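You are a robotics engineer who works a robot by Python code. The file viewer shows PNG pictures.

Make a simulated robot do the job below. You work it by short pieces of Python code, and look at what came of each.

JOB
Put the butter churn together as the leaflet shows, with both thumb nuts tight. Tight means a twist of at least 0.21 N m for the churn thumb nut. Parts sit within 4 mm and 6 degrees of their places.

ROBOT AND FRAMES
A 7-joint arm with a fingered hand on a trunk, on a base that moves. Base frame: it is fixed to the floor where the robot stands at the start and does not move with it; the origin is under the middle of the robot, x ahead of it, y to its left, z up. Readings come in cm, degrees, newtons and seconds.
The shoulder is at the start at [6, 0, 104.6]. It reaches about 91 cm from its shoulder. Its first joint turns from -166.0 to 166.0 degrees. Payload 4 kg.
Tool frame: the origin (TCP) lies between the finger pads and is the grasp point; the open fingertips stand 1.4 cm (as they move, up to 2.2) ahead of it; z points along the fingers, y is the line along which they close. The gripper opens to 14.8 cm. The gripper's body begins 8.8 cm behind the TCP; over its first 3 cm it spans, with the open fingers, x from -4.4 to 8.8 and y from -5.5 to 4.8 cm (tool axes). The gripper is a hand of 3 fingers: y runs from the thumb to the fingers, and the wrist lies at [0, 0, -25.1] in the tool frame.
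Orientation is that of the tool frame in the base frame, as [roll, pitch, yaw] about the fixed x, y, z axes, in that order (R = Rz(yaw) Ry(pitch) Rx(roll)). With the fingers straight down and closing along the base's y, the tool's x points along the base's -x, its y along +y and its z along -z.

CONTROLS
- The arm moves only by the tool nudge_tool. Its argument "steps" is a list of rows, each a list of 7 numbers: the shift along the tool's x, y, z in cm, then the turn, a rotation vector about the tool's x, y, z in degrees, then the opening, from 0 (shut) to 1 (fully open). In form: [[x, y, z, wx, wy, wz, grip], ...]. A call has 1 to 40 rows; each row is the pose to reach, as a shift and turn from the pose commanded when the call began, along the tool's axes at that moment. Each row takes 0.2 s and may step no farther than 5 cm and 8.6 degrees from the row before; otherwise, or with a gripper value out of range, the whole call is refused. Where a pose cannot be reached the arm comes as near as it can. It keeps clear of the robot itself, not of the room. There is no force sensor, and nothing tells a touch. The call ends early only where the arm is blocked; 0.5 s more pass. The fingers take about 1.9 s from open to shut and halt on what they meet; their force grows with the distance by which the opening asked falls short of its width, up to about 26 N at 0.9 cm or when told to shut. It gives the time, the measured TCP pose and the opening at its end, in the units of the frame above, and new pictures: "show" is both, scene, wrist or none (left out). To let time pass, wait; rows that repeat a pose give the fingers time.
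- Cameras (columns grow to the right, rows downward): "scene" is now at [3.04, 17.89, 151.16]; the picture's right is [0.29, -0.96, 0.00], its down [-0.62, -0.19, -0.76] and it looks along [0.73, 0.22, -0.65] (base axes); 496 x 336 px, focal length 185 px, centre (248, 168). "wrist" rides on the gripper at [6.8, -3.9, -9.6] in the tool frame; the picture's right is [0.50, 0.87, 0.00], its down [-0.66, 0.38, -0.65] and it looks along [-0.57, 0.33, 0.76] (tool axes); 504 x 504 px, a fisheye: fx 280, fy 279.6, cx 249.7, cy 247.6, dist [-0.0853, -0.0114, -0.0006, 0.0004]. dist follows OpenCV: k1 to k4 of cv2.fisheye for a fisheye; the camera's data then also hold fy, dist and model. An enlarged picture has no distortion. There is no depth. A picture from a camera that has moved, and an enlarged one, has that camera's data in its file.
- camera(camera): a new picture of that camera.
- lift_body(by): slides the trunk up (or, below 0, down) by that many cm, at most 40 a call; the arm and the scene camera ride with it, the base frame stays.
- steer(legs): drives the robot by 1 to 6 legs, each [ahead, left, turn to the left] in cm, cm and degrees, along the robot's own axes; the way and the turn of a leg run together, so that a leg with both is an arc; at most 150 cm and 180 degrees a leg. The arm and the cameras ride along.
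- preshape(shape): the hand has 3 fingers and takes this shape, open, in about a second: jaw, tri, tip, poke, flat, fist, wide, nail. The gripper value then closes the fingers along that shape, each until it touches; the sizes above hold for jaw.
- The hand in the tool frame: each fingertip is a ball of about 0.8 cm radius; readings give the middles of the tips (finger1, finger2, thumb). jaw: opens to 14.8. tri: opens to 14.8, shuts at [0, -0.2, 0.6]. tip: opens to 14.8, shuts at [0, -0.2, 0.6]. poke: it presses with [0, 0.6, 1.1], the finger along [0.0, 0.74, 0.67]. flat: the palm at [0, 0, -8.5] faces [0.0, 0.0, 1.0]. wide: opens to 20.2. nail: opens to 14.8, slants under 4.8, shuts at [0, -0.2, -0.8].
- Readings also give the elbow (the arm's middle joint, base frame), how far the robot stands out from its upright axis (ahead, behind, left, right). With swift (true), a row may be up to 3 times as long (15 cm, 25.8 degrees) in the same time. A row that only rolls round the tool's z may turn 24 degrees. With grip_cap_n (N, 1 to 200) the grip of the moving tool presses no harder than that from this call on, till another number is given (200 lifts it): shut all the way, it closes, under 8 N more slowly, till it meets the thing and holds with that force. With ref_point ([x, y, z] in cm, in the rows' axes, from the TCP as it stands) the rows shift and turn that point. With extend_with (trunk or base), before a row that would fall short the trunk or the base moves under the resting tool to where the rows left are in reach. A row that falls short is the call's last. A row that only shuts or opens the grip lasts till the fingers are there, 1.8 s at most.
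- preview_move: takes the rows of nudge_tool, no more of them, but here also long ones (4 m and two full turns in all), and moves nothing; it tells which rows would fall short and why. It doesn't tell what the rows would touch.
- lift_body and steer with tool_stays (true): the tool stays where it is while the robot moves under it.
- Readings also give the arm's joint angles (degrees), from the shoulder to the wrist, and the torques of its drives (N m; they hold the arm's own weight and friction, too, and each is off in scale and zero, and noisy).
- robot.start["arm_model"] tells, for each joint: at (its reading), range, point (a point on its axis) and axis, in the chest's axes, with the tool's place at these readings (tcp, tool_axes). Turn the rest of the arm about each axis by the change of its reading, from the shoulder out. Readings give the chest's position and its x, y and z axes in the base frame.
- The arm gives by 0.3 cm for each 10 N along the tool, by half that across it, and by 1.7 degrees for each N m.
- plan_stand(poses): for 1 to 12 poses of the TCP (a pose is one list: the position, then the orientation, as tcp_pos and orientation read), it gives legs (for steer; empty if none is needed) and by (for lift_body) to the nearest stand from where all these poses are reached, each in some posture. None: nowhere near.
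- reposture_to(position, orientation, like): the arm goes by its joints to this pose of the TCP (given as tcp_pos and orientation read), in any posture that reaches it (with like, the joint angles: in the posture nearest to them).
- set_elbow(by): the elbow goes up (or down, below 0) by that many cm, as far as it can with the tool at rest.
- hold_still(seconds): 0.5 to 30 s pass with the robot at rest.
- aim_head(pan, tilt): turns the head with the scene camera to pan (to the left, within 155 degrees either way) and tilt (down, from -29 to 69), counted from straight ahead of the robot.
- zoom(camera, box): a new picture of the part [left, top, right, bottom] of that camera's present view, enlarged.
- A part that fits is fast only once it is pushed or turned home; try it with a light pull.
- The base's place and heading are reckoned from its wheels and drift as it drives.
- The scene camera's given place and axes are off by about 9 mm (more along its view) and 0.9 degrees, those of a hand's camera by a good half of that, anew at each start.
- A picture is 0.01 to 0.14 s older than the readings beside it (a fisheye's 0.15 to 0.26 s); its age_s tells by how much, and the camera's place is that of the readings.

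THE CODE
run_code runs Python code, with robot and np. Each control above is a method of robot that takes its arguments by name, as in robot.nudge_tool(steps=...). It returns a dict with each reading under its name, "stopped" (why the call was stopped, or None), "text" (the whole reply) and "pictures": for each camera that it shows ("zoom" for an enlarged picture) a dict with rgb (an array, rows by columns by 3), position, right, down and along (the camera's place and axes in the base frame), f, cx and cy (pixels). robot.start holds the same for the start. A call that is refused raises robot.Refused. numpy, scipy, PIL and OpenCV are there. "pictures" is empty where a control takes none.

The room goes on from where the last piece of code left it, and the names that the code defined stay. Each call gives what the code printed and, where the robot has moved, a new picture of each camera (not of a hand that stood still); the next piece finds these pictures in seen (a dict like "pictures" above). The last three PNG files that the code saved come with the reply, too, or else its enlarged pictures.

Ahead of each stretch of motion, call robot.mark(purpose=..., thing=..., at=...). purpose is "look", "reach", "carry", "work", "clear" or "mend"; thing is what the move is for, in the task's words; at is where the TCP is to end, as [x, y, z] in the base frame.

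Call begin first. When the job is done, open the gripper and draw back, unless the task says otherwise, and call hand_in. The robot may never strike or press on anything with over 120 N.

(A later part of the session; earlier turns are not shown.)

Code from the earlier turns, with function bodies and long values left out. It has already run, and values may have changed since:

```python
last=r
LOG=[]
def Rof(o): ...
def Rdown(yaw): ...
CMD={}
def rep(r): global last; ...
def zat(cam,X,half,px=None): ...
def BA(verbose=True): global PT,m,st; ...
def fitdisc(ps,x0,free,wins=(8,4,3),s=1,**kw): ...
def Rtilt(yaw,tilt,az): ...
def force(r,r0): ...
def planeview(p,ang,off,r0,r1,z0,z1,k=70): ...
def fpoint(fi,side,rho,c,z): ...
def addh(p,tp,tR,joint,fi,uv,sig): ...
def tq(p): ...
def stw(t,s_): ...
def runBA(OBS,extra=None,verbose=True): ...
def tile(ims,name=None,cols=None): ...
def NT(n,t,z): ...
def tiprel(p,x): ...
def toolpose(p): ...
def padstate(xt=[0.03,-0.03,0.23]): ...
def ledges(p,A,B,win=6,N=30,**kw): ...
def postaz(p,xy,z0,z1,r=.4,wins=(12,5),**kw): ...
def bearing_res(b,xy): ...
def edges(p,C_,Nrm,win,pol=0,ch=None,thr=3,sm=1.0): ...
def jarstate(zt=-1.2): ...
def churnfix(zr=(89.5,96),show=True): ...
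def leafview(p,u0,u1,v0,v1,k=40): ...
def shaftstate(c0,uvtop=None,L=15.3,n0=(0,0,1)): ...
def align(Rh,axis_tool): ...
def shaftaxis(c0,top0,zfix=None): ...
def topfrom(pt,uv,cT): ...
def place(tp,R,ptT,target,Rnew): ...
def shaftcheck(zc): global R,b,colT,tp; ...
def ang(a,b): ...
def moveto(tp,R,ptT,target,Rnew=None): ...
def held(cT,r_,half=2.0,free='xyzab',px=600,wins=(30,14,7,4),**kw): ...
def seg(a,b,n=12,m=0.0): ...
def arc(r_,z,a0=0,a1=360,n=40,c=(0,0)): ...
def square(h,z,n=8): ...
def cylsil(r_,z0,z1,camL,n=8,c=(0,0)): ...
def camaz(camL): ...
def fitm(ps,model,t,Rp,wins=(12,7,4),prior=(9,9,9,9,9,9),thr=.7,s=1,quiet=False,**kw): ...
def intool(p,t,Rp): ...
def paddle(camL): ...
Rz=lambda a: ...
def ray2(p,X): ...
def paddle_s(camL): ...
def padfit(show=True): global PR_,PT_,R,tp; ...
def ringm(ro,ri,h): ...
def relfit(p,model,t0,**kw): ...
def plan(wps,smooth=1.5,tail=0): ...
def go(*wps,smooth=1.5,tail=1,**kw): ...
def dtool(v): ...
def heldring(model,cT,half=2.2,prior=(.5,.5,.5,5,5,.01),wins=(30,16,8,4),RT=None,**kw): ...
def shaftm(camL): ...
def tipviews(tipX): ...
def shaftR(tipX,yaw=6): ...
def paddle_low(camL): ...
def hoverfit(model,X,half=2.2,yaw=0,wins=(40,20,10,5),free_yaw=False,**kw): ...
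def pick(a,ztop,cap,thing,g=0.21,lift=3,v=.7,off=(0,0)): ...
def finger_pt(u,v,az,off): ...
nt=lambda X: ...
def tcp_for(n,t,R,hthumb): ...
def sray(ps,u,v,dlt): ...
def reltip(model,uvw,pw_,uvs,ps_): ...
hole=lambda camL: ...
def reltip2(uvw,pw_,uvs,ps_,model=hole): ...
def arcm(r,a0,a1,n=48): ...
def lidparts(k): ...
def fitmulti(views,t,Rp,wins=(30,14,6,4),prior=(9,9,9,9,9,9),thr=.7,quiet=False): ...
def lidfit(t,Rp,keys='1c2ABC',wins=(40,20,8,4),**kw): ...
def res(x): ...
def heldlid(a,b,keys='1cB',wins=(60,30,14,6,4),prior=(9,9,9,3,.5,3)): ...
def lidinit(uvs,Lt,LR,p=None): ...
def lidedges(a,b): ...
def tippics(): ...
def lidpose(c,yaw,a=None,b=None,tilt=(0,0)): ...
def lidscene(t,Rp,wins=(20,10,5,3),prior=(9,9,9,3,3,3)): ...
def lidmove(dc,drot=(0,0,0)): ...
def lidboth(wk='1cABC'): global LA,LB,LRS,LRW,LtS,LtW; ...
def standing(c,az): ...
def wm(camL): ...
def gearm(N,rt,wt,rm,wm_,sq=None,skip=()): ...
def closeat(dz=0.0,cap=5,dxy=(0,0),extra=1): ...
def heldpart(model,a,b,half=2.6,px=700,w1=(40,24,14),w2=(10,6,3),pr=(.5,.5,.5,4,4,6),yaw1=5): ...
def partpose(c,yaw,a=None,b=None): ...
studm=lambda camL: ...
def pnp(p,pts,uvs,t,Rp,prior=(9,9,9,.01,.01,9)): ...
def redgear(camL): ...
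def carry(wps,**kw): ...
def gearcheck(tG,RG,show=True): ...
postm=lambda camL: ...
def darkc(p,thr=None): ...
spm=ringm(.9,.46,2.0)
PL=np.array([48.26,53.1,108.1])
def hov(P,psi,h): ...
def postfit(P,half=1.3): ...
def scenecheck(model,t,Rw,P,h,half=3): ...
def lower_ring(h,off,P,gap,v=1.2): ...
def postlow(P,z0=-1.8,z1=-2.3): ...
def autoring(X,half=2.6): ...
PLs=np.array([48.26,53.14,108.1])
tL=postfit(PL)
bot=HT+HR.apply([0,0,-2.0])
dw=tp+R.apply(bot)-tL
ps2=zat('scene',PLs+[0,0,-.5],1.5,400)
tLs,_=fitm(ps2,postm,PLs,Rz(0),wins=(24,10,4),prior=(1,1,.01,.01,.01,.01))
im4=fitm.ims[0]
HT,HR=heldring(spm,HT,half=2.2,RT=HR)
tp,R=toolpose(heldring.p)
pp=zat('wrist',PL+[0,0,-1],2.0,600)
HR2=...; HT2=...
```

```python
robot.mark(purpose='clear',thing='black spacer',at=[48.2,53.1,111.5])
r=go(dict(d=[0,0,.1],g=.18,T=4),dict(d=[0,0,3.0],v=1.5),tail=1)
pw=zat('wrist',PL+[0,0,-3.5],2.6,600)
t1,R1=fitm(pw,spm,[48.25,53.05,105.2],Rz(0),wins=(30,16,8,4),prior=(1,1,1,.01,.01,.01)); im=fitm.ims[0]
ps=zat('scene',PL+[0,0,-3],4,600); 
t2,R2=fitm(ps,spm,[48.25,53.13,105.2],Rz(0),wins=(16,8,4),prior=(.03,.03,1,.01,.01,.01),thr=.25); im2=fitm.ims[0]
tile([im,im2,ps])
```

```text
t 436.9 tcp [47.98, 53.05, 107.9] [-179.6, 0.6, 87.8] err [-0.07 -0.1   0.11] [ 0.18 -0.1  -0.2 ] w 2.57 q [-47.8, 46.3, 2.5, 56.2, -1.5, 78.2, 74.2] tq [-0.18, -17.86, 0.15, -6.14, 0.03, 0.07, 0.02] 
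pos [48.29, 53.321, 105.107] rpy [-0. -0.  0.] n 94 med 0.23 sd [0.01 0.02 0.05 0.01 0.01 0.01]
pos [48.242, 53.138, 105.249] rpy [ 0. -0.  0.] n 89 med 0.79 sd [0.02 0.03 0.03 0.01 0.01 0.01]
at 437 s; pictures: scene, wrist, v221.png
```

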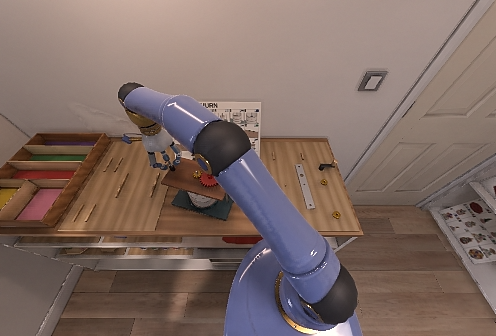

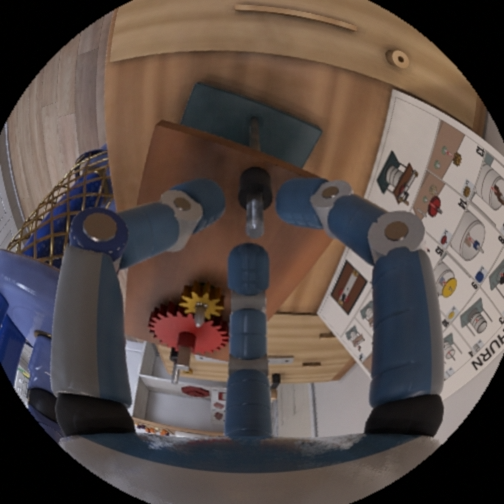

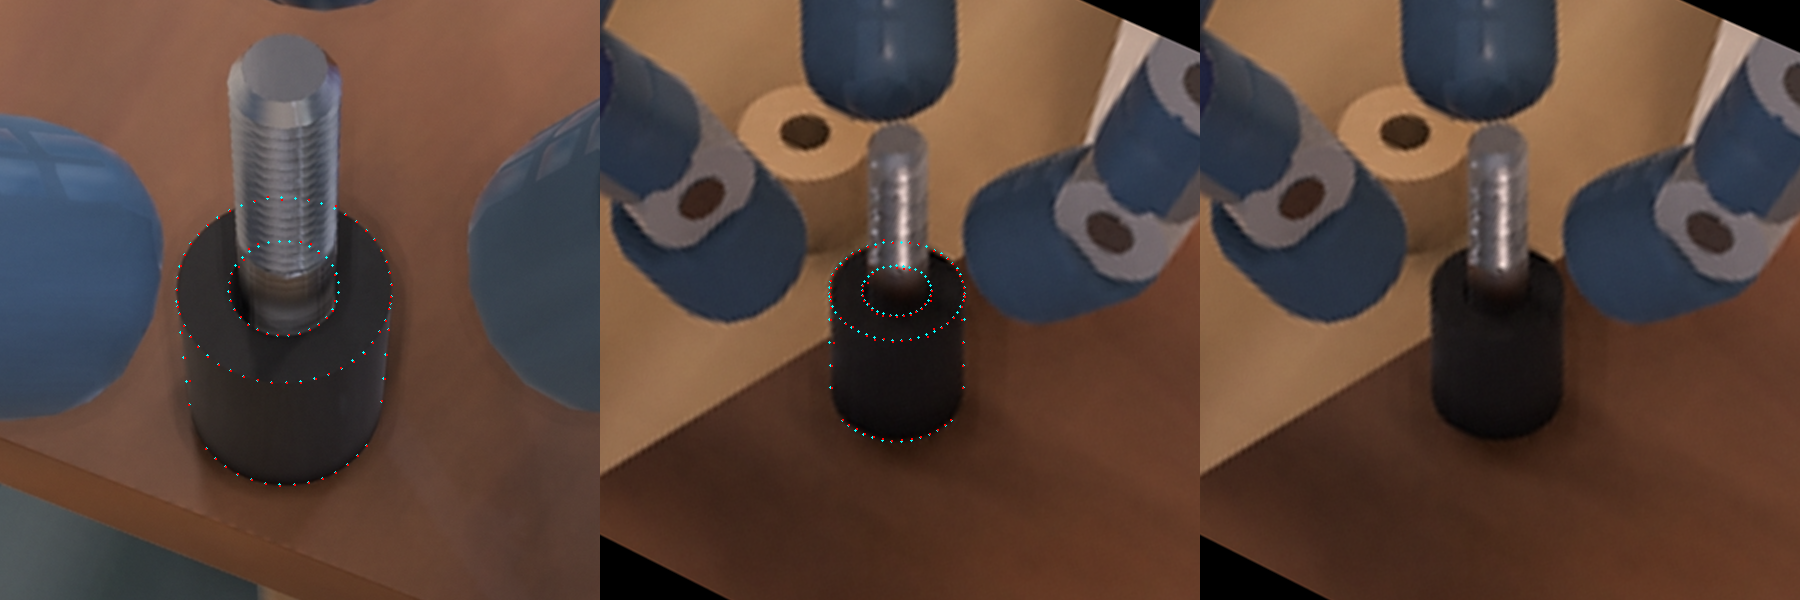

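```python
for i,l in enumerate(LOG):
    f=l.get('fingertips')
    if f is not None and l['stand']>=2 and l['width']>5: print(i,l['clock'],l['stand'],l['tcp_pos'],l['orientation'],l['width'],f,l['joint torques'][1])
pb=zat('scene',np.array([72.7,3.8,87.7]),13,1200); tile([pb])
```

```text
0, -3.9, -129.7] 12.81 [[6.32, 3.72, 0.52], [-6.34, 3.61, 0.64], [0.01, -7.21, 0.64]] -19.83
20 44.5 2 [50.72, 96.12, 88.38] [179.9, 0.1, -127.2] 12.75 [[6.22, 3.58, 0.67], [-6.12, 3.52, 0.62], [0.04, -7.09, 0.59]] -18.58
21 45.8 2 [50.71, 96.12, 88.38] [179.9, 0.0, -127.2] 11.42 [[5.7, 3.19, 0.65], [-5.55, 3.15, 0.63], [-0.04, -6.59, 0.6]] -19.1
22 46.6 2 [50.61, 96.27, 89.06] [179.9, 0.0, -127.2] 11.33 [[5.7, 3.19, 0.65], [-5.55, 3.15, 0.63], [-0.04, -6.59, 0.6]] -19.29
23 47.9 2 [50.63, 95.67, 92.98] [179.9, 0.1, -127.2] 11.33 [[5.7, 3.19, 0.65], [-5.55, 3.15, 0.63], [-0.04, -6.59, 0.6]] -18.32
24 53.4 2 [49.51, 42.58, 97.18] [179.8, 0.0, -143.9] 11.4 [[5.65, 3.13, 0.6], [-5.55, 3.15, 0.63], [-0.04, -6.59, 0.6]] -16.3
25 54.9 2 [49.3, 42.76, 91.17] [179.8, 0.0, -143.9] 11.38 [[5.65, 3.13, 0.6], [-5.55, 3.11, 0.6], [-0.04, -6.59, 0.6]] -17.46
26 55.7 2 [49.21, 42.53, 91.14] [179.8, 0.0, -143.9] 11.26 [[5.67, 3.15, 0.61], [-5.55, 3.11, 0.6], [-0.04, -6.59, 0.6]] -17.51
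27 57.1 2 [49.22, 42.52, 91.12] [179.9, 0.0, -143.9] 13.3 [[6.54, 3.75, 0.63], [-6.32, 3.71, 0.58], [-0.02, -7.53, 0.54]] -16.88
28 58.3 2 [49.3, 42.71, 95.08] [179.9, 0.0, -143.9] 13.32 [[6.54, 3.75, 0.63], [-6.32, 3.71, 0.58], [-0.02, -7.53, 0.54]] -16.68
29 63.0 2 [33.8, 89.69, 103.9] [179.9, 0.0, -164.9] 14.71 [[7.07, 4.11, 0.48], [-7.04, 4.12, 0.57], [0.01, -8.19, 0.57]] -11.97
30 64.4 2 [33.79, 89.81, 98.7] [179.9, 0.1, -164.9] 12.93 [[6.37, 3.59, 0.61], [-6.29, 3.62, 0.53], [0.02, -7.26, 0.57]] -12.78
31 65.7 2 [33.72, 89.92, 98.98] [179.9, 0.1, -164.9] 11.22 [[5.51, 3.12, 0.56], [-5.36, 3.04, 0.64], [-0.03, -6.5, 0.6]] -12.25
32 67.0 2 [33.9, 89.85, 100.92] [179.9, 0.1, -164.9] 11.07 [[5.51, 3.12, 0.56], [-5.46, 2.99, 0.61], [0.03, -6.62, 0.63]] -14.28
33 72.7 2 [49.56, 42.87, 103.57] [179.8, -0.1, 156.2] 11.08 [[5.38, 3.23, 0.63], [-5.41, 3.08, 0.62], [0.02, -6.61, 0.81]] -19.39
34 74.1 2 [49.41, 42.75, 101.13] [179.8, -0.1, 156.2] 11.09 [[5.38, 3.23, 0.63], [-5.35, 3.06, 0.58], [0.02, -6.61, 0.81]] -19.27
35 74.8 2 [49.4, 42.71, 100.61] [179.8, -0.1, 156.2] 11.09 [[5.41, 2.98, 0.64], [-5.49, 3.12, 0.65], [0.02, -6.61, 0.81]] -17.76
36 76.2 2 [49.34, 42.64, 100.48] [179.8, -0.1, 156.2] 13.22 [[6.47, 3.66, 0.59], [-6.41, 3.67, 0.64], [-0.07, -7.52, 0.62]] -15.74
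37 77.9 2 [49.43, 42.44, 111.64] [179.8, -0.1, 156.2] 13.23 [[6.47, 3.66, 0.59], [-6.41, 3.67, 0.64], [-0.07, -7.52, 0.62]] -14.58
38 78.8 2 [49.43, 42.45, 111.61] [179.8, -0.1, 156.2] 14.74 [[7.1, 4.11, 0.58], [-7.13, 4.12, 0.66], [0.04, -8.23, 0.66]] -15.15
102 214.1 3 [23.08, 84.83, 91.19] [179.8, -0.1, 82.0] 10.56 [[5.4, 3.12, 0.55], [-5.43, 3.16, 0.58], [-0.03, -6.19, 0.64]] -21.35
103 216.3 3 [23.25, 84.67, 88.6] [179.7, 0.0, 52.3] 10.23 [[5.25, 2.93, 0.69], [-5.1, 2.99, 0.57], [0.04, -6.04, 0.63]] -21.36
104 217.8 3 [23.25, 84.67, 88.59] [179.7, 0.0, 52.3] 8.7 [[4.29, 2.43, 0.51], [-4.49, 2.49, 0.55], [0.05, -5.39, 0.48]] -20.76
105 219.6 3 [23.68, 84.0, 91.75] [179.7, 0.0, 52.3] 8.7 [[4.15, 2.43, 0.58], [-4.49, 2.49, 0.55], [-0.05, -5.4, 0.58]] -20.27
106 225.1 3 [49.58, 42.36, 107.35] [179.8, -0.6, 40.1] 8.77 [[4.2, 2.45, 0.66], [-4.49, 2.49, 0.55], [-0.05, -5.4, 0.58]] -9.55
107 226.5 3 [49.68, 42.24, 105.74] [179.8, -0.6, 40.1] 8.74 [[4.32, 2.41, 0.52], [-4.42, 2.56, 0.59], [-0.05, -5.4, 0.58]] -9.44
108 227.7 3 [49.57, 42.17, 104.83] [179.8, -0.6, 40.1] 8.74 [[4.36, 2.36, 0.53], [-4.54, 2.42, 0.66], [-0.05, -5.4, 0.58]] -9.62
109 228.8 3 [49.62, 42.22, 103.44] [179.8, -0.6, 40.1] 8.74 [[4.36, 2.36, 0.53], [-4.54, 2.42, 0.66], [-0.05, -5.4, 0.58]] -9.97
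110 230.3 3 [49.62, 42.24, 103.44] [179.8, -0.6, 40.1] 9.99 [[4.95, 2.87, 0.56], [-5.11, 2.88, 0.6], [0.05, -5.81, 0.61]] -9.72
111 234.5 3 [29.59, 70.49, 90.94] [179.7, -0.4, 48.0] 13.68 [[6.63, 3.83, 0.66], [-6.64, 3.8, 0.61], [0.01, -7.67, 0.57]] -16.79
112 236.4 3 [29.43, 70.22, 88.37] [-179.8, 0.1, 48.0] 13.19 [[6.47, 3.62, 0.67], [-6.44, 3.77, 0.62], [-0.02, -7.39, 0.57]] -16.84
113 237.7 3 [29.45, 70.22, 88.38] [-179.7, 0.1, 48.0] 11.66 [[5.57, 3.25, 0.55], [-5.75, 3.24, 0.59], [0.01, -6.8, 0.58]] -16.95
114 239.5 3 [29.74, 69.83, 91.75] [-179.8, 0.1, 48.0] 11.65 [[5.57, 3.25, 0.55], [-5.75, 3.24, 0.59], [0.01, -6.8, 0.58]] -15.95
115 244.3 3 [49.54, 42.41, 103.43] [179.8, 0.0, 36.1] 11.52 [[5.61, 3.14, 0.63], [-5.74, 3.09, 0.59], [-0.01, -6.87, 0.58]] -10.42
116 245.8 3 [49.29, 42.28, 102.18] [179.9, 0.0, 36.1] 11.52 [[5.61, 3.14, 0.63], [-5.74, 3.09, 0.59], [-0.01, -6.87, 0.58]] -10.15
117 246.5 3 [49.26, 42.2, 102.16] [179.9, 0.0, 36.1] 11.52 [[5.61, 3.14, 0.63], [-5.74, 3.09, 0.59], [-0.01, -6.87, 0.58]] -9.54
118 247.9 3 [49.26, 42.2, 102.11] [179.9, 0.0, 36.1] 13.57 [[6.61, 3.74, 0.56], [-6.59, 3.85, 0.65], [0.06, -7.71, 0.62]] -10.03
119 249.8 3 [49.45, 42.31, 112.09] [179.9, -0.1, 36.1] 13.64 [[6.61, 3.74, 0.56], [-6.59, 3.85, 0.65], [-0.03, -7.59, 0.56]] -8.09
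120 250.7 3 [49.46, 42.3, 112.07] [179.9, 0.0, 36.1] 20.12 [[9.43, 5.37, -1.13], [-9.49, 5.41, -1.09], [0.03, -10.76, -1.17]] -8.62
121 254.7 3 [49.42, 77.71, 91.24] [-173.4, -0.3, 22.5] 19.24 [[9.12, 5.33, -0.92], [-9.1, 5.3, -0.84], [0.0, -10.56, -1.04]] -20.01
122 256.5 3 [48.9, 77.62, 88.17] [-173.4, -0.3, 22.0] 19.24 [[9.12, 5.33, -0.92], [-9.1, 5.3, -0.84], [0.0, -10.56, -1.04]] -20.72
123 258.0 3 [49.05, 77.46, 88.01] [-173.4, -0.3, 22.0] 17.31 [[8.01, 4.7, 0.04], [-8.09, 4.7, -0.13], [-0.01, -9.96, -0.65]] -20.45
124 259.9 3 [48.93, 77.28, 89.97] [-173.0, -0.3, 22.0] 11.66 [[4.44, 2.83, 0.92], [-4.25, 2.7, 0.79], [0.01, -7.28, 0.79]] -17.25
125 262.2 3 [48.37, 79.03, 91.0] [-173.4, -0.2, 22.0] 18.98 [[9.27, 5.32, -0.99], [-9.26, 5.42, -1.06], [-0.01, -10.62, -0.97]] -20.95
126 264.3 3 [48.08, 79.34, 87.65] [-174.5, 0.3, 22.5] 20.16 [[9.51, 5.5, -1.22], [-9.47, 5.54, -1.13], [0.04, -10.92, -1.35]] -20.87
127 266.1 3 [48.2, 79.18, 87.58] [-176.3, -0.1, 22.5] 17.86 [[8.09, 4.82, -0.18], [-8.22, 4.8, -0.12], [0.02, -9.95, -0.69]] -19.9
128 268.0 3 [48.02, 78.98, 89.05] [-176.2, -0.3, 22.4] 15.1 [[5.51, 4.12, 0.95], [-5.34, 4.12, 0.91], [0.06, -9.98, -0.52]] -18.19
129 278.2 3 [43.86, 79.78, 92.1] [179.6, -7.9, 112.1] 16.93 [[8.0, 4.63, -0.11], [-7.96, 4.62, -0.01], [0.03, -9.18, -0.02]] -20.22
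130 280.3 3 [44.4, 78.75, 88.47] [179.1, -6.0, 113.7] 16.92 [[8.05, 4.53, 0.01], [-7.96, 4.62, -0.01], [0.03, -9.18, -0.02]] -20.53
131 281.8 3 [44.45, 78.82, 88.77] [178.9, -6.0, 113.7] 14.49 [[7.29, 4.03, 0.47], [-7.24, 3.96, 0.43], [0.02, -8.19, 0.53]] -19.47
132 284.1 3 [44.39, 78.83, 89.91] [179.0, -6.0, 113.7] 14.43 [[7.09, 4.01, 0.57], [-7.24, 3.96, 0.43], [0.0, -7.99, 0.58]] -21.9
133 285.6 3 [44.39, 78.86, 89.88] [179.0, -6.0, 113.7] 14.42 [[7.09, 4.01, 0.57], [-7.07, 4.01, 0.48], [0.0, -7.99, 0.58]] -21.71
134 291.9 3 [49.67, 37.77, 110.69] [179.2, 2.0, -174.3] 14.4 [[7.09, 4.01, 0.57], [-7.1, 4.07, 0.63], [0.0, -7.99, 0.58]] -9.02
135 293.6 3 [49.77, 37.84, 109.41] [178.4, 2.2, -173.8] 14.37 [[7.09, 4.01, 0.57], [-7.1, 4.07, 0.63], [0.0, -7.99, 0.58]] -9.03
136 295.5 3 [49.57, 37.81, 108.76] [178.4, 2.1, -174.0] 14.37 [[7.09, 4.01, 0.57], [-7.1, 4.07, 0.63], [0.0, -7.99, 0.58]] -9.24
137 297.8 3 [49.81, 37.73, 106.18] [178.4, 2.1, -174.0] 14.41 [[7.09, 4.01, 0.57], [-7.15, 4.15, 0.49], [0.0, -7.99, 0.58]] -9.84
138 299.5 3 [49.8, 37.81, 105.25] [178.4, 2.1, -174.0] 14.33 [[7.09, 4.01, 0.57], [-7.15, 4.15, 0.49], [-0.02, -7.85, 0.44]] -9.68
139 301.4 3 [49.84, 37.78, 103.25] [178.1, 2.2, -174.1] 14.4 [[7.09, 4.01, 0.57], [-7.12, 4.03, 0.59], [0.05, -7.89, 0.67]] -8.9
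140 302.9 3 [49.93, 37.87, 103.16] [177.9, 1.8, -174.2] 17.35 [[8.19, 4.68, -0.11], [-8.18, 4.69, -0.23], [0.01, -9.5, -0.15]] -8.99
141 304.8 3 [49.75, 37.44, 111.6] [177.9, 1.8, -174.1] 17.36 [[8.19, 4.68, -0.11], [-8.18, 4.69, -0.23], [0.01, -9.5, -0.15]] -7.11
142 305.7 3 [49.77, 37.44, 111.57] [177.9, 1.7, -174.0] 14.77 [[7.09, 4.08, 0.58], [-7.12, 4.1, 0.64], [-0.04, -8.18, 0.54]] -7.68
170 359.0 4 [59.41, 19.39, 110.91] [179.7, -0.1, 38.6] 14.05 [[6.71, 4.01, 0.61], [-6.91, 4.01, 0.49], [0.04, -8.02, 0.54]] -9.0
at 437 s; pictures: v222.png
```

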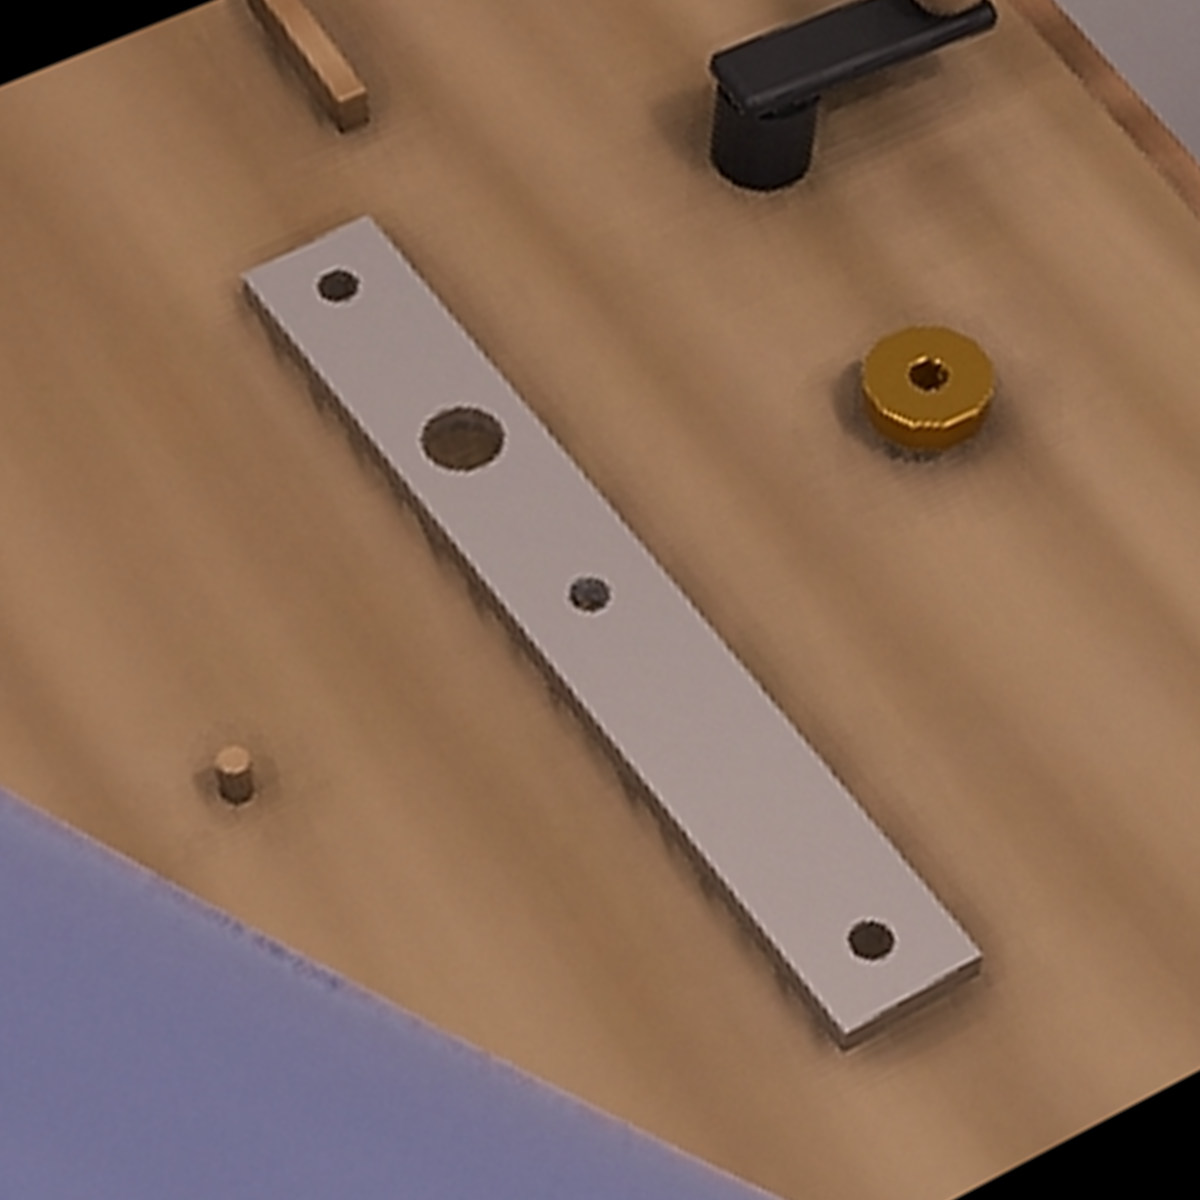

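```python
pb1=zat('scene',np.array([62.3,-1.3,87.4]),2.6,900); pb2=zat('scene',np.array([77.4,6.1,87.4]),2.6,900); tile([pb1,pb2])
for i,l in enumerate(LOG):
    if 143<=i<=172: print(i,l['clock'],l['tcp_pos'],l['width'],l.get('fingertips'))
```

```text
143 310.6 [49.44, 10.66, 89.31] 3.25 [[2.08, 1.28, -0.82], [-2.21, 1.26, -0.75], [0.0, -2.45, -0.82]]
144 312.5 [49.25, 10.6, 87.13] 3.28 [[2.08, 1.28, -0.82], [-2.21, 1.26, -0.75], [0.0, -2.45, -0.82]]
145 313.4 [49.15, 10.42, 86.83] 3.28 [[2.08, 1.28, -0.82], [-2.21, 1.26, -0.75], [0.0, -2.45, -0.82]]
146 314.5 [49.2, 10.56, 86.8] 1.73 [[1.4, 0.83, -0.81], [-1.46, 0.82, -0.76], [0.01, -1.7, -0.83]]
147 315.9 [49.26, 10.41, 89.79] 1.82 [[1.29, 0.75, -0.84], [-1.43, 0.8, -0.88], [-0.03, -1.69, -0.86]]
148 320.3 [50.02, 37.32, 106.01] 0.0 [[0.68, 0.36, -0.73], [-0.7, 0.45, -0.61], [-0.03, -0.83, -0.67]]
149 322.6 [47.97, 33.35, 104.0] 3.98 [[2.44, 1.38, -0.85], [-2.46, 1.45, -0.85], [-0.03, -2.9, -0.79]]
150 327.0 [47.98, 33.36, 104.01] 3.27 [[2.05, 1.23, -0.7], [-2.13, 1.21, -0.82], [-0.01, -2.52, -0.74]]
151 328.3 [47.79, 33.49, 102.93] 3.3 [[2.05, 1.23, -0.7], [-2.13, 1.21, -0.82], [-0.01, -2.52, -0.74]]
152 329.2 [47.83, 33.42, 102.79] 2.2 [[1.58, 0.89, -0.85], [-1.6, 0.94, -0.83], [-0.05, -1.75, -0.85]]
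153 329.9 [47.84, 33.41, 102.78] 1.76 [[1.33, 0.81, -0.9], [-1.47, 0.77, -0.91], [0.01, -1.63, -1.0]]
154 331.4 [47.7, 33.65, 105.3] 1.6 [[1.28, 0.8, -0.83], [-1.33, 0.74, -0.83], [0.0, -1.71, -0.85]]
155 332.9 [50.04, 37.06, 104.87] 1.59 [[1.28, 0.8, -0.83], [-1.33, 0.74, -0.83], [0.0, -1.71, -0.85]]
156 334.4 [50.07, 37.29, 103.11] 1.59 [[1.28, 0.8, -0.83], [-1.36, 0.75, -0.81], [0.0, -1.71, -0.85]]
157 335.7 [50.08, 37.3, 103.13] 3.16 [[2.08, 1.25, -0.85], [-2.06, 1.25, -0.84], [-0.03, -2.47, -0.84]]
158 339.9 [73.0, 12.77, 89.0] 3.2 [[2.09, 1.31, -0.73], [-2.06, 1.25, -0.84], [-0.03, -2.47, -0.84]]
159 341.6 [73.0, 12.33, 86.75] 3.25 [[2.07, 1.17, -0.77], [-2.06, 1.25, -0.84], [-0.03, -2.47, -0.84]]
160 342.3 [72.99, 12.35, 86.72] 2.2 [[1.57, 0.99, -0.89], [-1.59, 0.89, -0.92], [0.03, -1.79, -0.88]]
161 343.0 [73.01, 12.3, 86.71] 1.8 [[1.33, 0.81, -0.9], [-1.42, 0.79, -0.92], [0.02, -1.72, -0.91]]
162 344.5 [72.77, 12.31, 89.75] 1.65 [[1.31, 0.69, -0.7], [-1.3, 0.73, -0.81], [-0.01, -1.73, -0.8]]
163 348.8 [49.23, 42.32, 106.08] 1.55 [[1.31, 0.69, -0.7], [-1.3, 0.73, -0.81], [-0.01, -1.73, -0.8]]
164 350.2 [49.44, 42.37, 104.25] 1.54 [[1.31, 0.69, -0.7], [-1.3, 0.73, -0.81], [-0.01, -1.73, -0.8]]
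165 351.1 [49.49, 42.3, 103.22] 1.54 [[1.31, 0.69, -0.7], [-1.3, 0.73, -0.81], [-0.01, -1.73, -0.8]]
166 352.6 [49.5, 42.3, 103.24] 2.89 [[2.01, 1.11, -0.89], [-1.95, 1.16, -0.83], [-0.07, -2.34, -0.79]]
167 354.5 [49.36, 42.48, 111.04] 2.9 [[2.01, 1.11, -0.89], [-1.95, 1.16, -0.83], [-0.07, -2.34, -0.79]]
168 356.8 [59.52, 19.39, 110.93] 2.9 [[2.01, 1.11, -0.89], [-1.95, 1.16, -0.83], [0.04, -2.23, -0.88]]
169 358.1 [59.41, 19.4, 110.91] 2.9 [[2.01, 1.11, -0.89], [-1.95, 1.16, -0.83], [0.04, -2.23, -0.88]]
170 359.0 [59.41, 19.39, 110.91] 14.05 [[6.71, 4.01, 0.61], [-6.91, 4.01, 0.49], [0.04, -8.02, 0.54]]
171 363.0 [93.37, 16.72, 90.85] 4.8 [[2.75, 1.59, 0.47], [-2.69, 1.6, 0.59], [0.0, -3.23, 0.58]]
172 364.9 [93.12, 17.02, 88.57] 4.23 [[2.46, 1.52, 0.58], [-2.49, 1.42, 0.51], [0.05, -2.95, 0.62]]
at 437 s; pictures: v223.png
```

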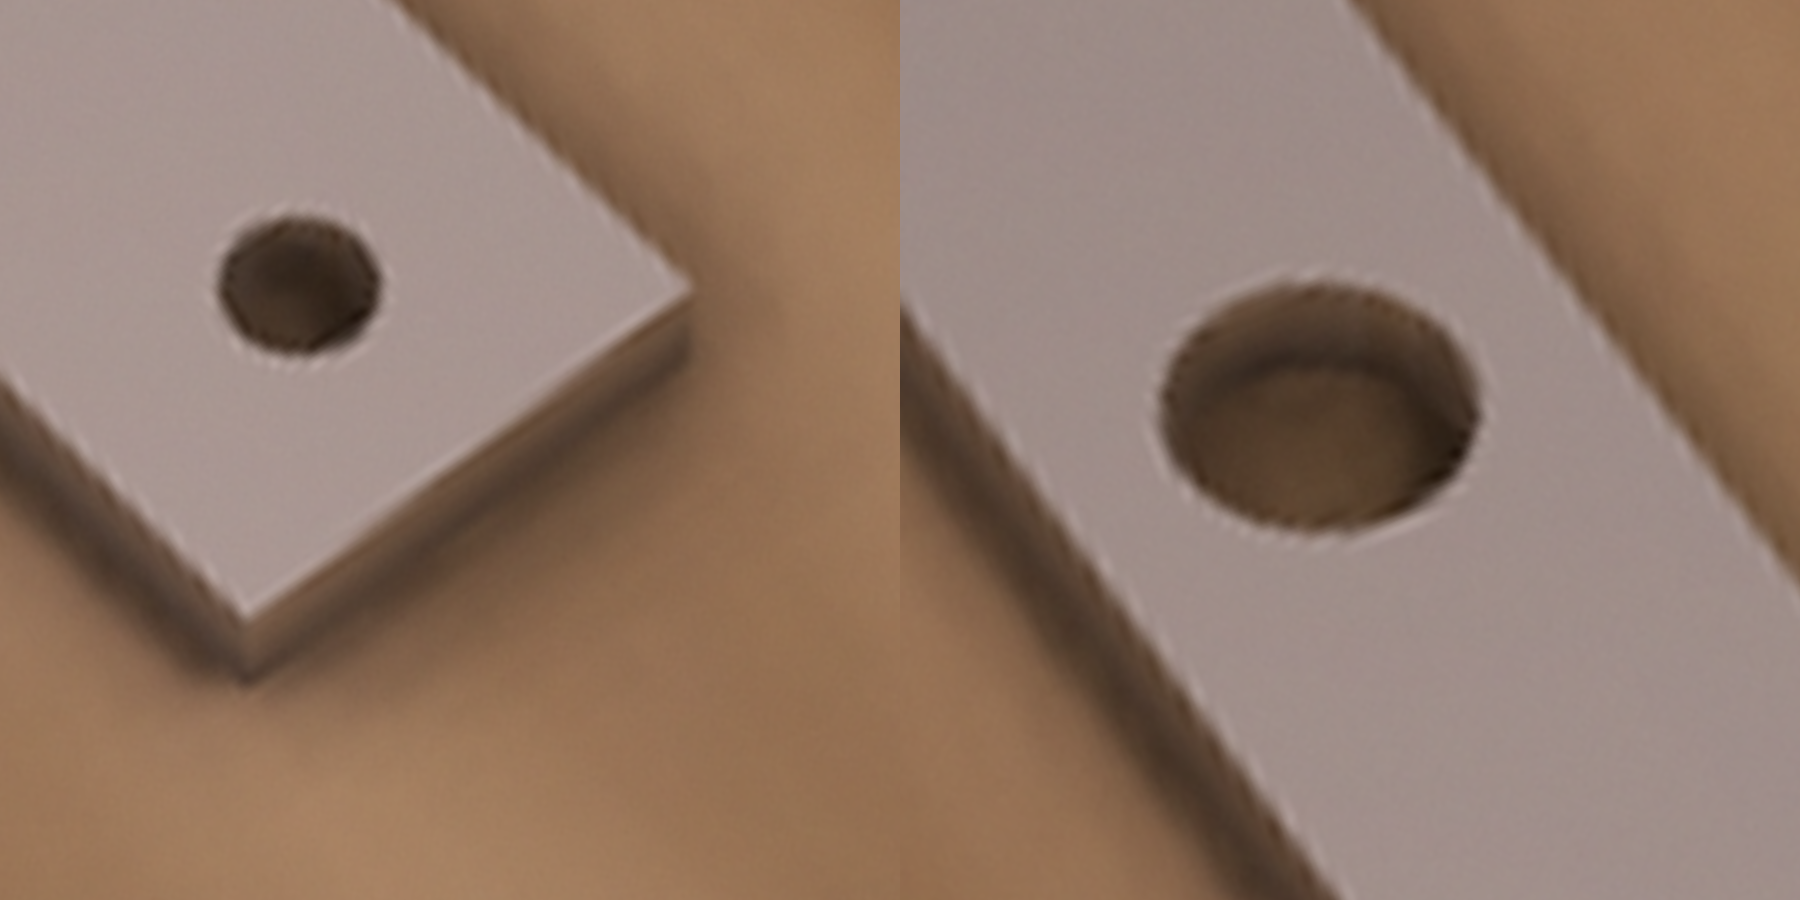

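```python
BW=1.75; BL=12.0; BH={'1':(-10.5,.47),'c':(0,.47),'g':(5.1,.925),'2':(10.5,.47)}
def brparts(k):
    x,r_=BH[k]; out=[arc(r_,0,n=24,c=(x,0))]
    for s in (1,-1): out.append(seg((max(x-1.3,-BL+.2),s*BW,0),(min(x+1.3,BL-.2),s*BW,0),8))
    if k in '12': s=1 if k=='2' else -1; out.append(seg((s*BL,-1.4,0),(s*BL,1.4,0),8))
    return out
def brfit(cam,t,Rp,keys='1cg2',wins=(20,10,5,3),prior=(9,9,9,9,9,9),half=2.6,px=450,parts=None,**kw):
    vs=[(zat(cam,t+Rp.apply([BH[k][0],0,0]),half,px),(parts or brparts)(k)) for k in keys]; brfit.vs=vs
    t,Rp=fitmulti(vs,t,Rp,wins=wins,prior=prior,**kw)
    if cam=='wrist':
        a,b=intool(vs[0][0],t,Rp); print('in tool',a.round(3).tolist(),(b*Rof([180,0,0]).inv()).as_rotvec(degrees=True)); return t,Rp,a,b
    return t,Rp
tB,RB=brfit('scene',np.array([72.75,3.85,87.8]),Rz(26.1),prior=(1,1,.01,.01,.01,2),wins=(30,16,8,4))
tile(fitmulti.ims)
for (p,_),k in zip(brfit.vs,'1cg2'):
    x,r_=BH[k]; t1,_=fitm(p,lambda c:[arc(r_,0,n=24)],tB+RB.apply([x,0,0]),RB,wins=(12,6,3),prior=(1,1,.001,.01,.01,.01),quiet=True); print(k,RB.inv().apply(t1-tB))
```

```text
pos [72.784, 3.977, 87.802] rpy [ 0.   -0.   26.34] n 135 med 1.56 sd [0.01 0.01 0.01 0.01 0.01 0.05]
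1 [-10.51   0.     0.  ]
c [ 0.03  0.02 -0.  ]
g [ 5.16  0.01 -0.  ]
2 [10.51  0.01 -0.  ]
at 437 s; pictures: v224.png
```

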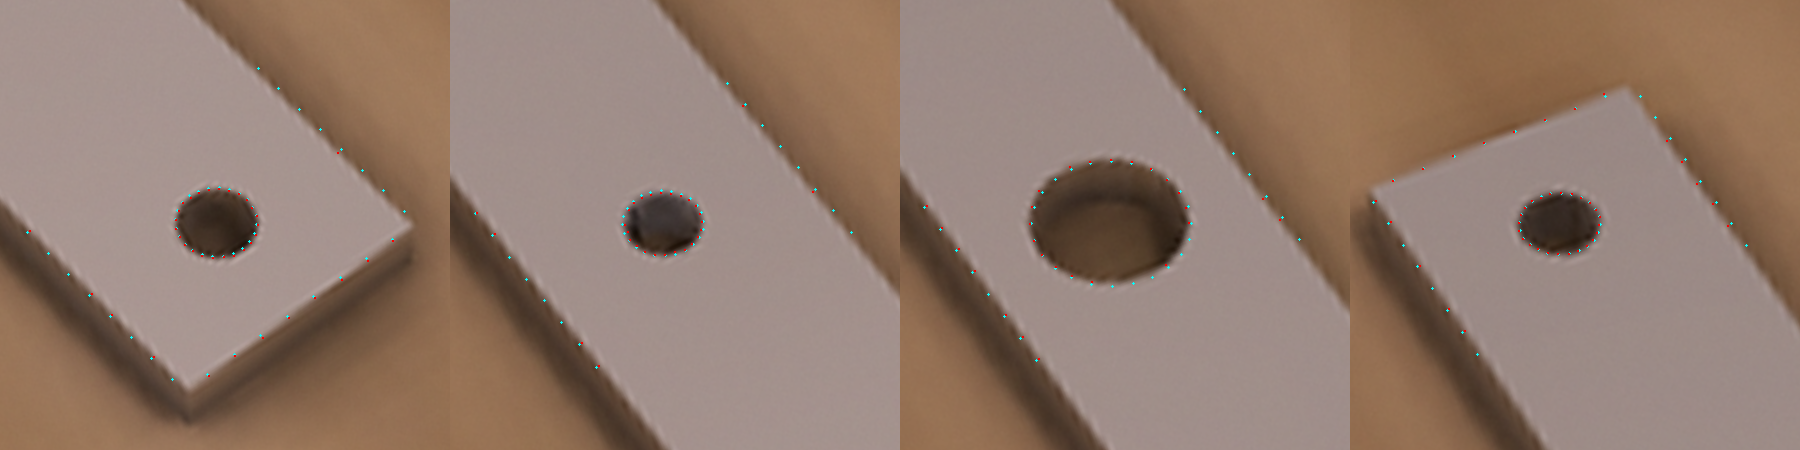

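```python
BW=1.70; BH={'1':(-10.5,.48),'c':(0,.44),'g':(5.15,.92),'2':(10.5,.48)}
r=go(dict(p=[49.5,50.5,112.0],R=Rdown(92),v=2.5)) if False else go(dict(d=[0,0,2.6],v=2.5),dict(p=[49.6,50,113],R=Rdown(96),v=3))
robot.mark(purpose='reach',thing='bridge',at=[72.2,4.7,86.7])
r=robot.preshape(shape='nail'); CMD['g']=1.0; rep(r)
psiB=206.34
G0=tB+RB.apply([-.18,.9,0])
wps=[dict(p=NT(64,12,113),R=Rdown(135),g=.6),dict(p=NT(66,-8,108),R=Rdown(175),g=.4),dict(p=G0+[0,0,7],R=Rdown(psiB)),dict(p=G0+[0,0,2.2],v=2)]
r=carry(wps); print(r['fingertips'])
tw,Rw,a,b=brfit('wrist',tB+[0,-.1,0],RB,wins=(40,20,8,4),prior=(2,2,2,1,1,2)); tile(fitmulti.ims)
```

```text
t 438.3 tcp [49.47, 49.84, 113.22] [179.8, -0.3, 96.1] err [-0.13 -0.16  0.22] [ 0.32 -0.17  0.1 ] w 2.57 q [-44.7, 38.6, 3.8, 60.7, -2.5, 80.5, 64.2] tq [0.02, -16.82, 0.11, -6.28, 0.06, 0.07, 0.04] 
t 439.2 tcp [49.47, 49.85, 113.21] [179.8, -0.2, 96.1] err [-0.13 -0.15  0.21] [ 0.22 -0.18  0.1 ] w 14.04 q [-44.7, 38.6, 3.8, 60.6, -2.5, 80.6, 64.2] tq [0.06, -16.86, 0.33, -6.13, 0.0, 0.0, 0.01] 
t 444.0 tcp [72.35, 4.37, 89.86] [180.0, 0.3, -153.7] err [ 0.13 -0.33 -0.14] [ 0.13 -0.27 -0.04] w 5.95 q [16.6, 37.3, 4.9, 110.5, -5.4, 32.2, -102.4] tq [-0.03, -14.23, 0.35, -3.98, -0.01, -0.06, 0.0] 
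[[3.22, 1.9, -0.08], [-3.29, 1.91, -0.22], [0.0, -3.72, -0.13]]
pos [72.866, 3.896, 87.781] rpy [ 0.11 -0.12 26.39] n 176 med 0.47 sd [0.01 0.01 0.01 0.4  0.2  0.04]
in tool [-0.082, -0.625, 2.022] [  0.41   0.25 179.95]
at 444 s; pictures: scene, wrist, v225.png
```

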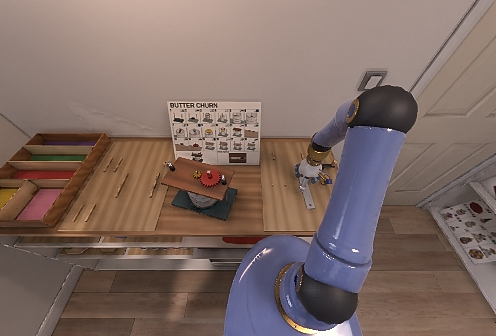

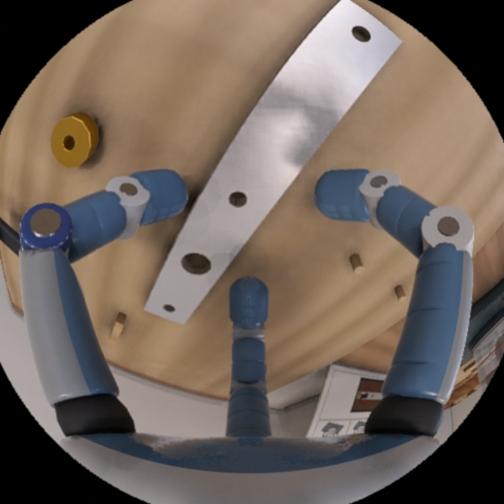

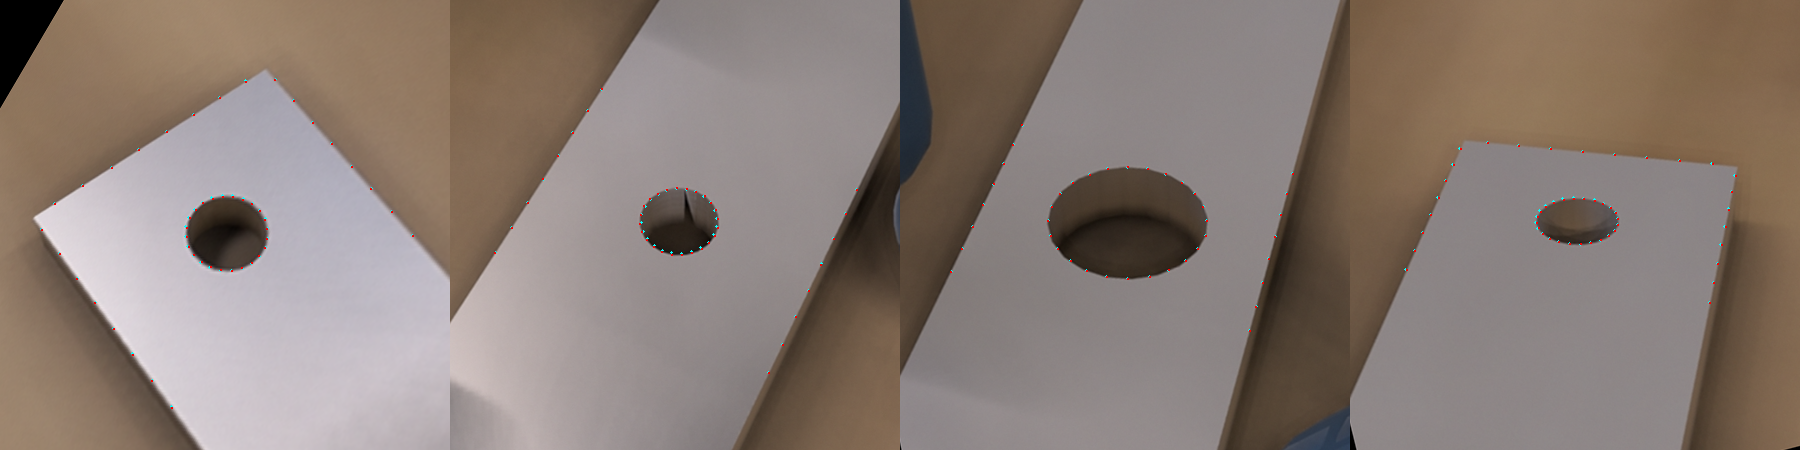

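```python
dxy=CMD['R'].apply([a[0]+.18,a[1]+.93,0])
r=go(dict(d=dxy+[0,0,-0.9],v=1.0),dict(d=[0,0,-1.2],v=.8),dict(d=[0,0,-0.55],g=.345,T=3),tail=2); print(r['fingertips'])
tw,Rw,a,b=brfit('wrist',tw,Rw,wins=(30,14,6,3),prior=(2,2,2,1,1,2))
pw=zat('wrist',np.array(last['tcp_pos'])+[0,0,.5],4.5,1000); tile([pw,zat('scene',np.array(last['tcp_pos'])+[0,0,.5],5,800)])
```

```text
t 446.4 tcp [72.06, 4.94, 87.33] [180.0, 0.3, -153.7] err [ 0.06  0.01 -0.02] [ 0.13 -0.27 -0.04] w 5.08 q [15.8, 40.6, 4.5, 110.6, -5.9, 28.7, -101.3] tq [-0.07, -15.1, 0.36, -3.62, -0.01, -0.01, 0.01] 
[[2.74, 1.61, -0.61], [-2.83, 1.59, -0.67], [0.0, -3.44, -0.64]]
pos [72.797, 4.247, 87.915] rpy [ 0.21 -0.22 26.41] n 172 med 0.26 sd [0.01 0.01 0.01 0.36 0.18 0.04]
in tool [-0.131, -0.929, -0.63] [  -0.31   -0.22 -179.99]
at 446 s; pictures: scene, wrist, v226.png
```

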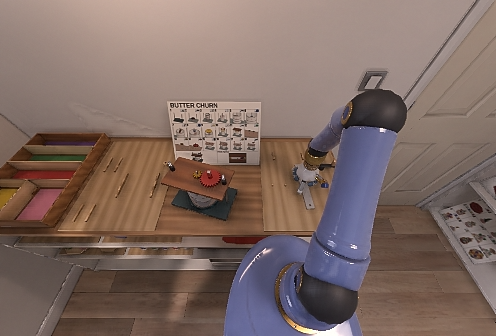

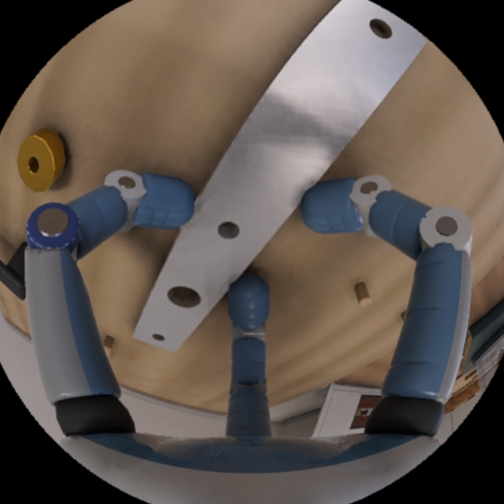

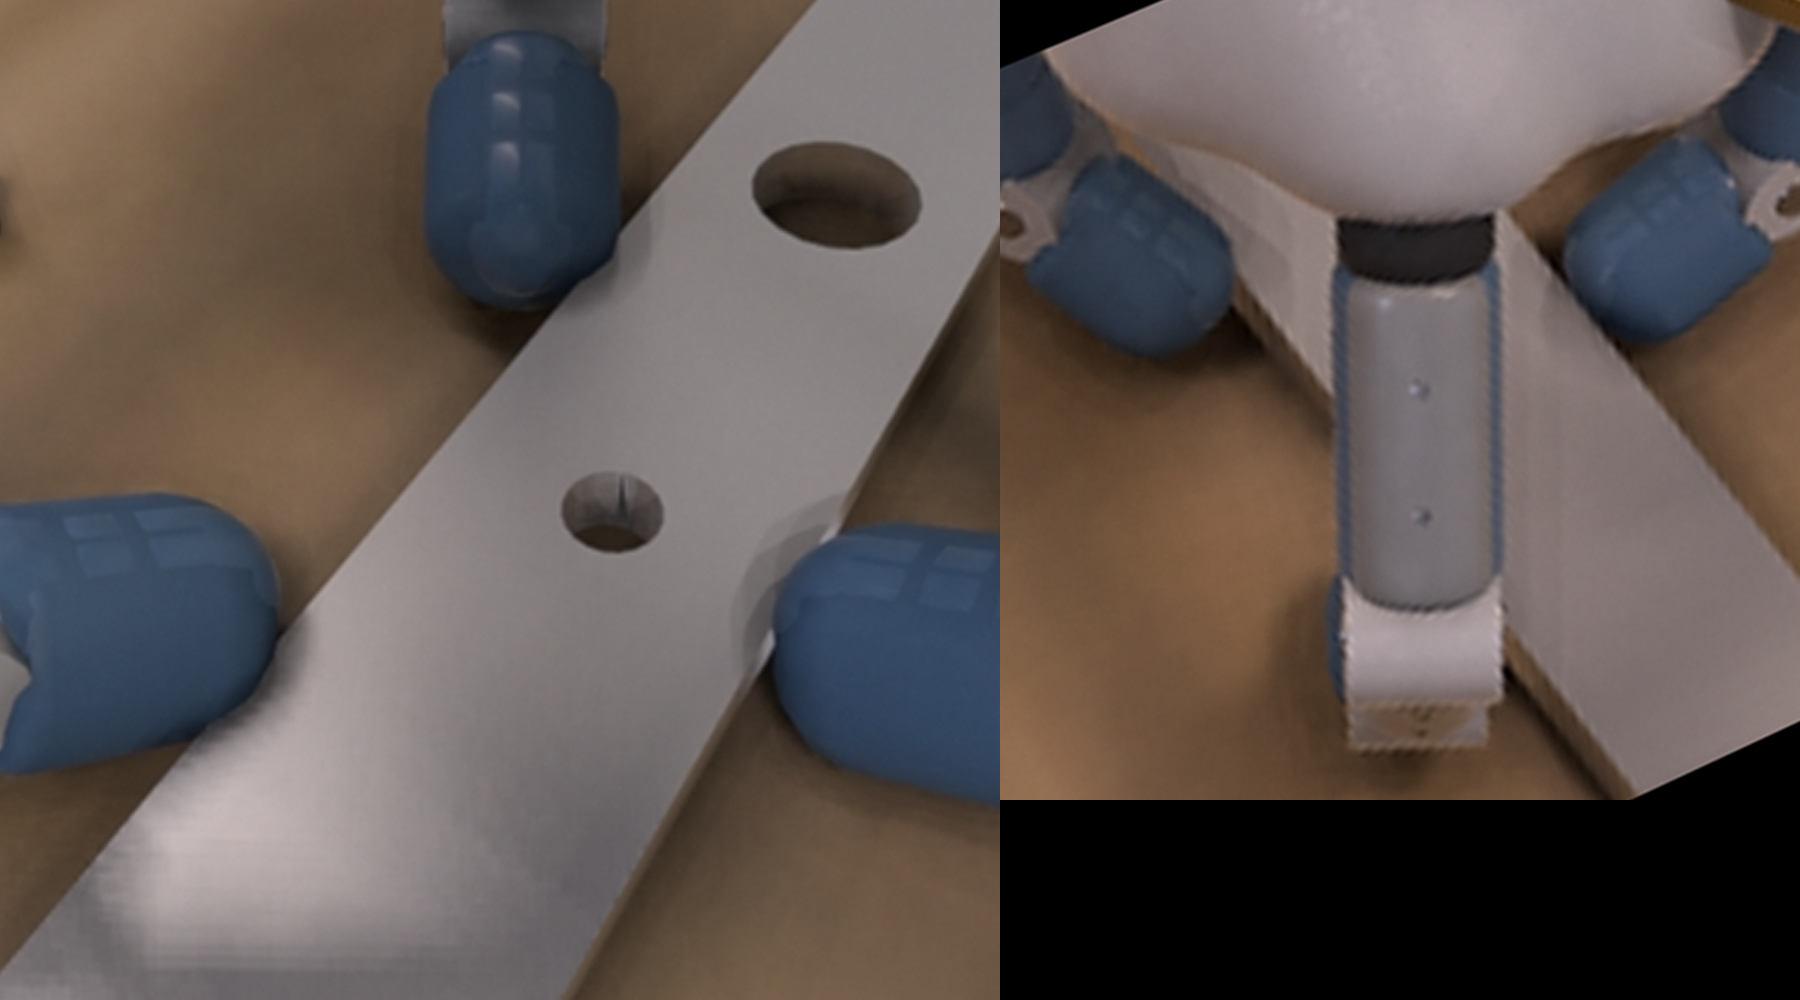

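```python
r0=last
r=go(dict(d=[0,0,-0.32],v=.3),dict(d=[0,0,-0.24],g=.322,T=2),tail=1); print(r['fingertips'],force(r,r0))
r=closeat(dz=0,cap=7,extra=2); print(force(r,r0))
tw,Rw,a,b=brfit('wrist',tw,Rw,wins=(60,30,14,6,3),prior=(2,2,2,1,1,3))
pw=zat('wrist',np.array(last['tcp_pos'])+[0,0,1],4.5,1000); tile([pw,zat('scene',np.array(last['tcp_pos'])+[0,0,1],5,800)])
```

```text
t 448.3 tcp [71.97, 4.86, 86.79] [180.0, 0.2, -153.7] err [-0.03 -0.07 -0.  ] [ 0.09 -0.18 -0.04] w 4.84 q [15.8, 41.4, 4.5, 110.5, -6.0, 28.1, -101.3] tq [0.26, -13.71, 0.68, -2.99, 0.05, -0.02, -0.03] 
[[2.82, 1.58, -0.84], [-2.68, 1.55, -0.9], [0.03, -3.2, -0.87]] [ 0.09 -0.45  3.2 ]
t 449.6 tcp [71.98, 4.85, 86.77] [-179.9, 0.3, -153.8] err [-0.02 -0.08 -0.02] [ 0.04 -0.31 -0.14] w 4.47 q [15.6, 41.4, 4.3, 110.6, -6.1, 27.9, -101.1] tq [0.07, -13.8, 0.72, -3.14, 0.1, -0.02, -0.05] 
tips [[2.1, 1.41, -0.96], [-2.26, 1.53, -1.07], [0.03, -3.2, -0.87]]
[ 0.09 -0.66  2.84]
pos [72.673, 4.113, 87.839] rpy [ 0.1   0.01 26.59] n 168 med 0.26 sd [0.01 0.01 0.01 0.36 0.18 0.04]
in tool [-0.165, -0.896, -1.188] [  0.27   0.39 179.71]
at 450 s; pictures: scene, wrist, v227.png
```

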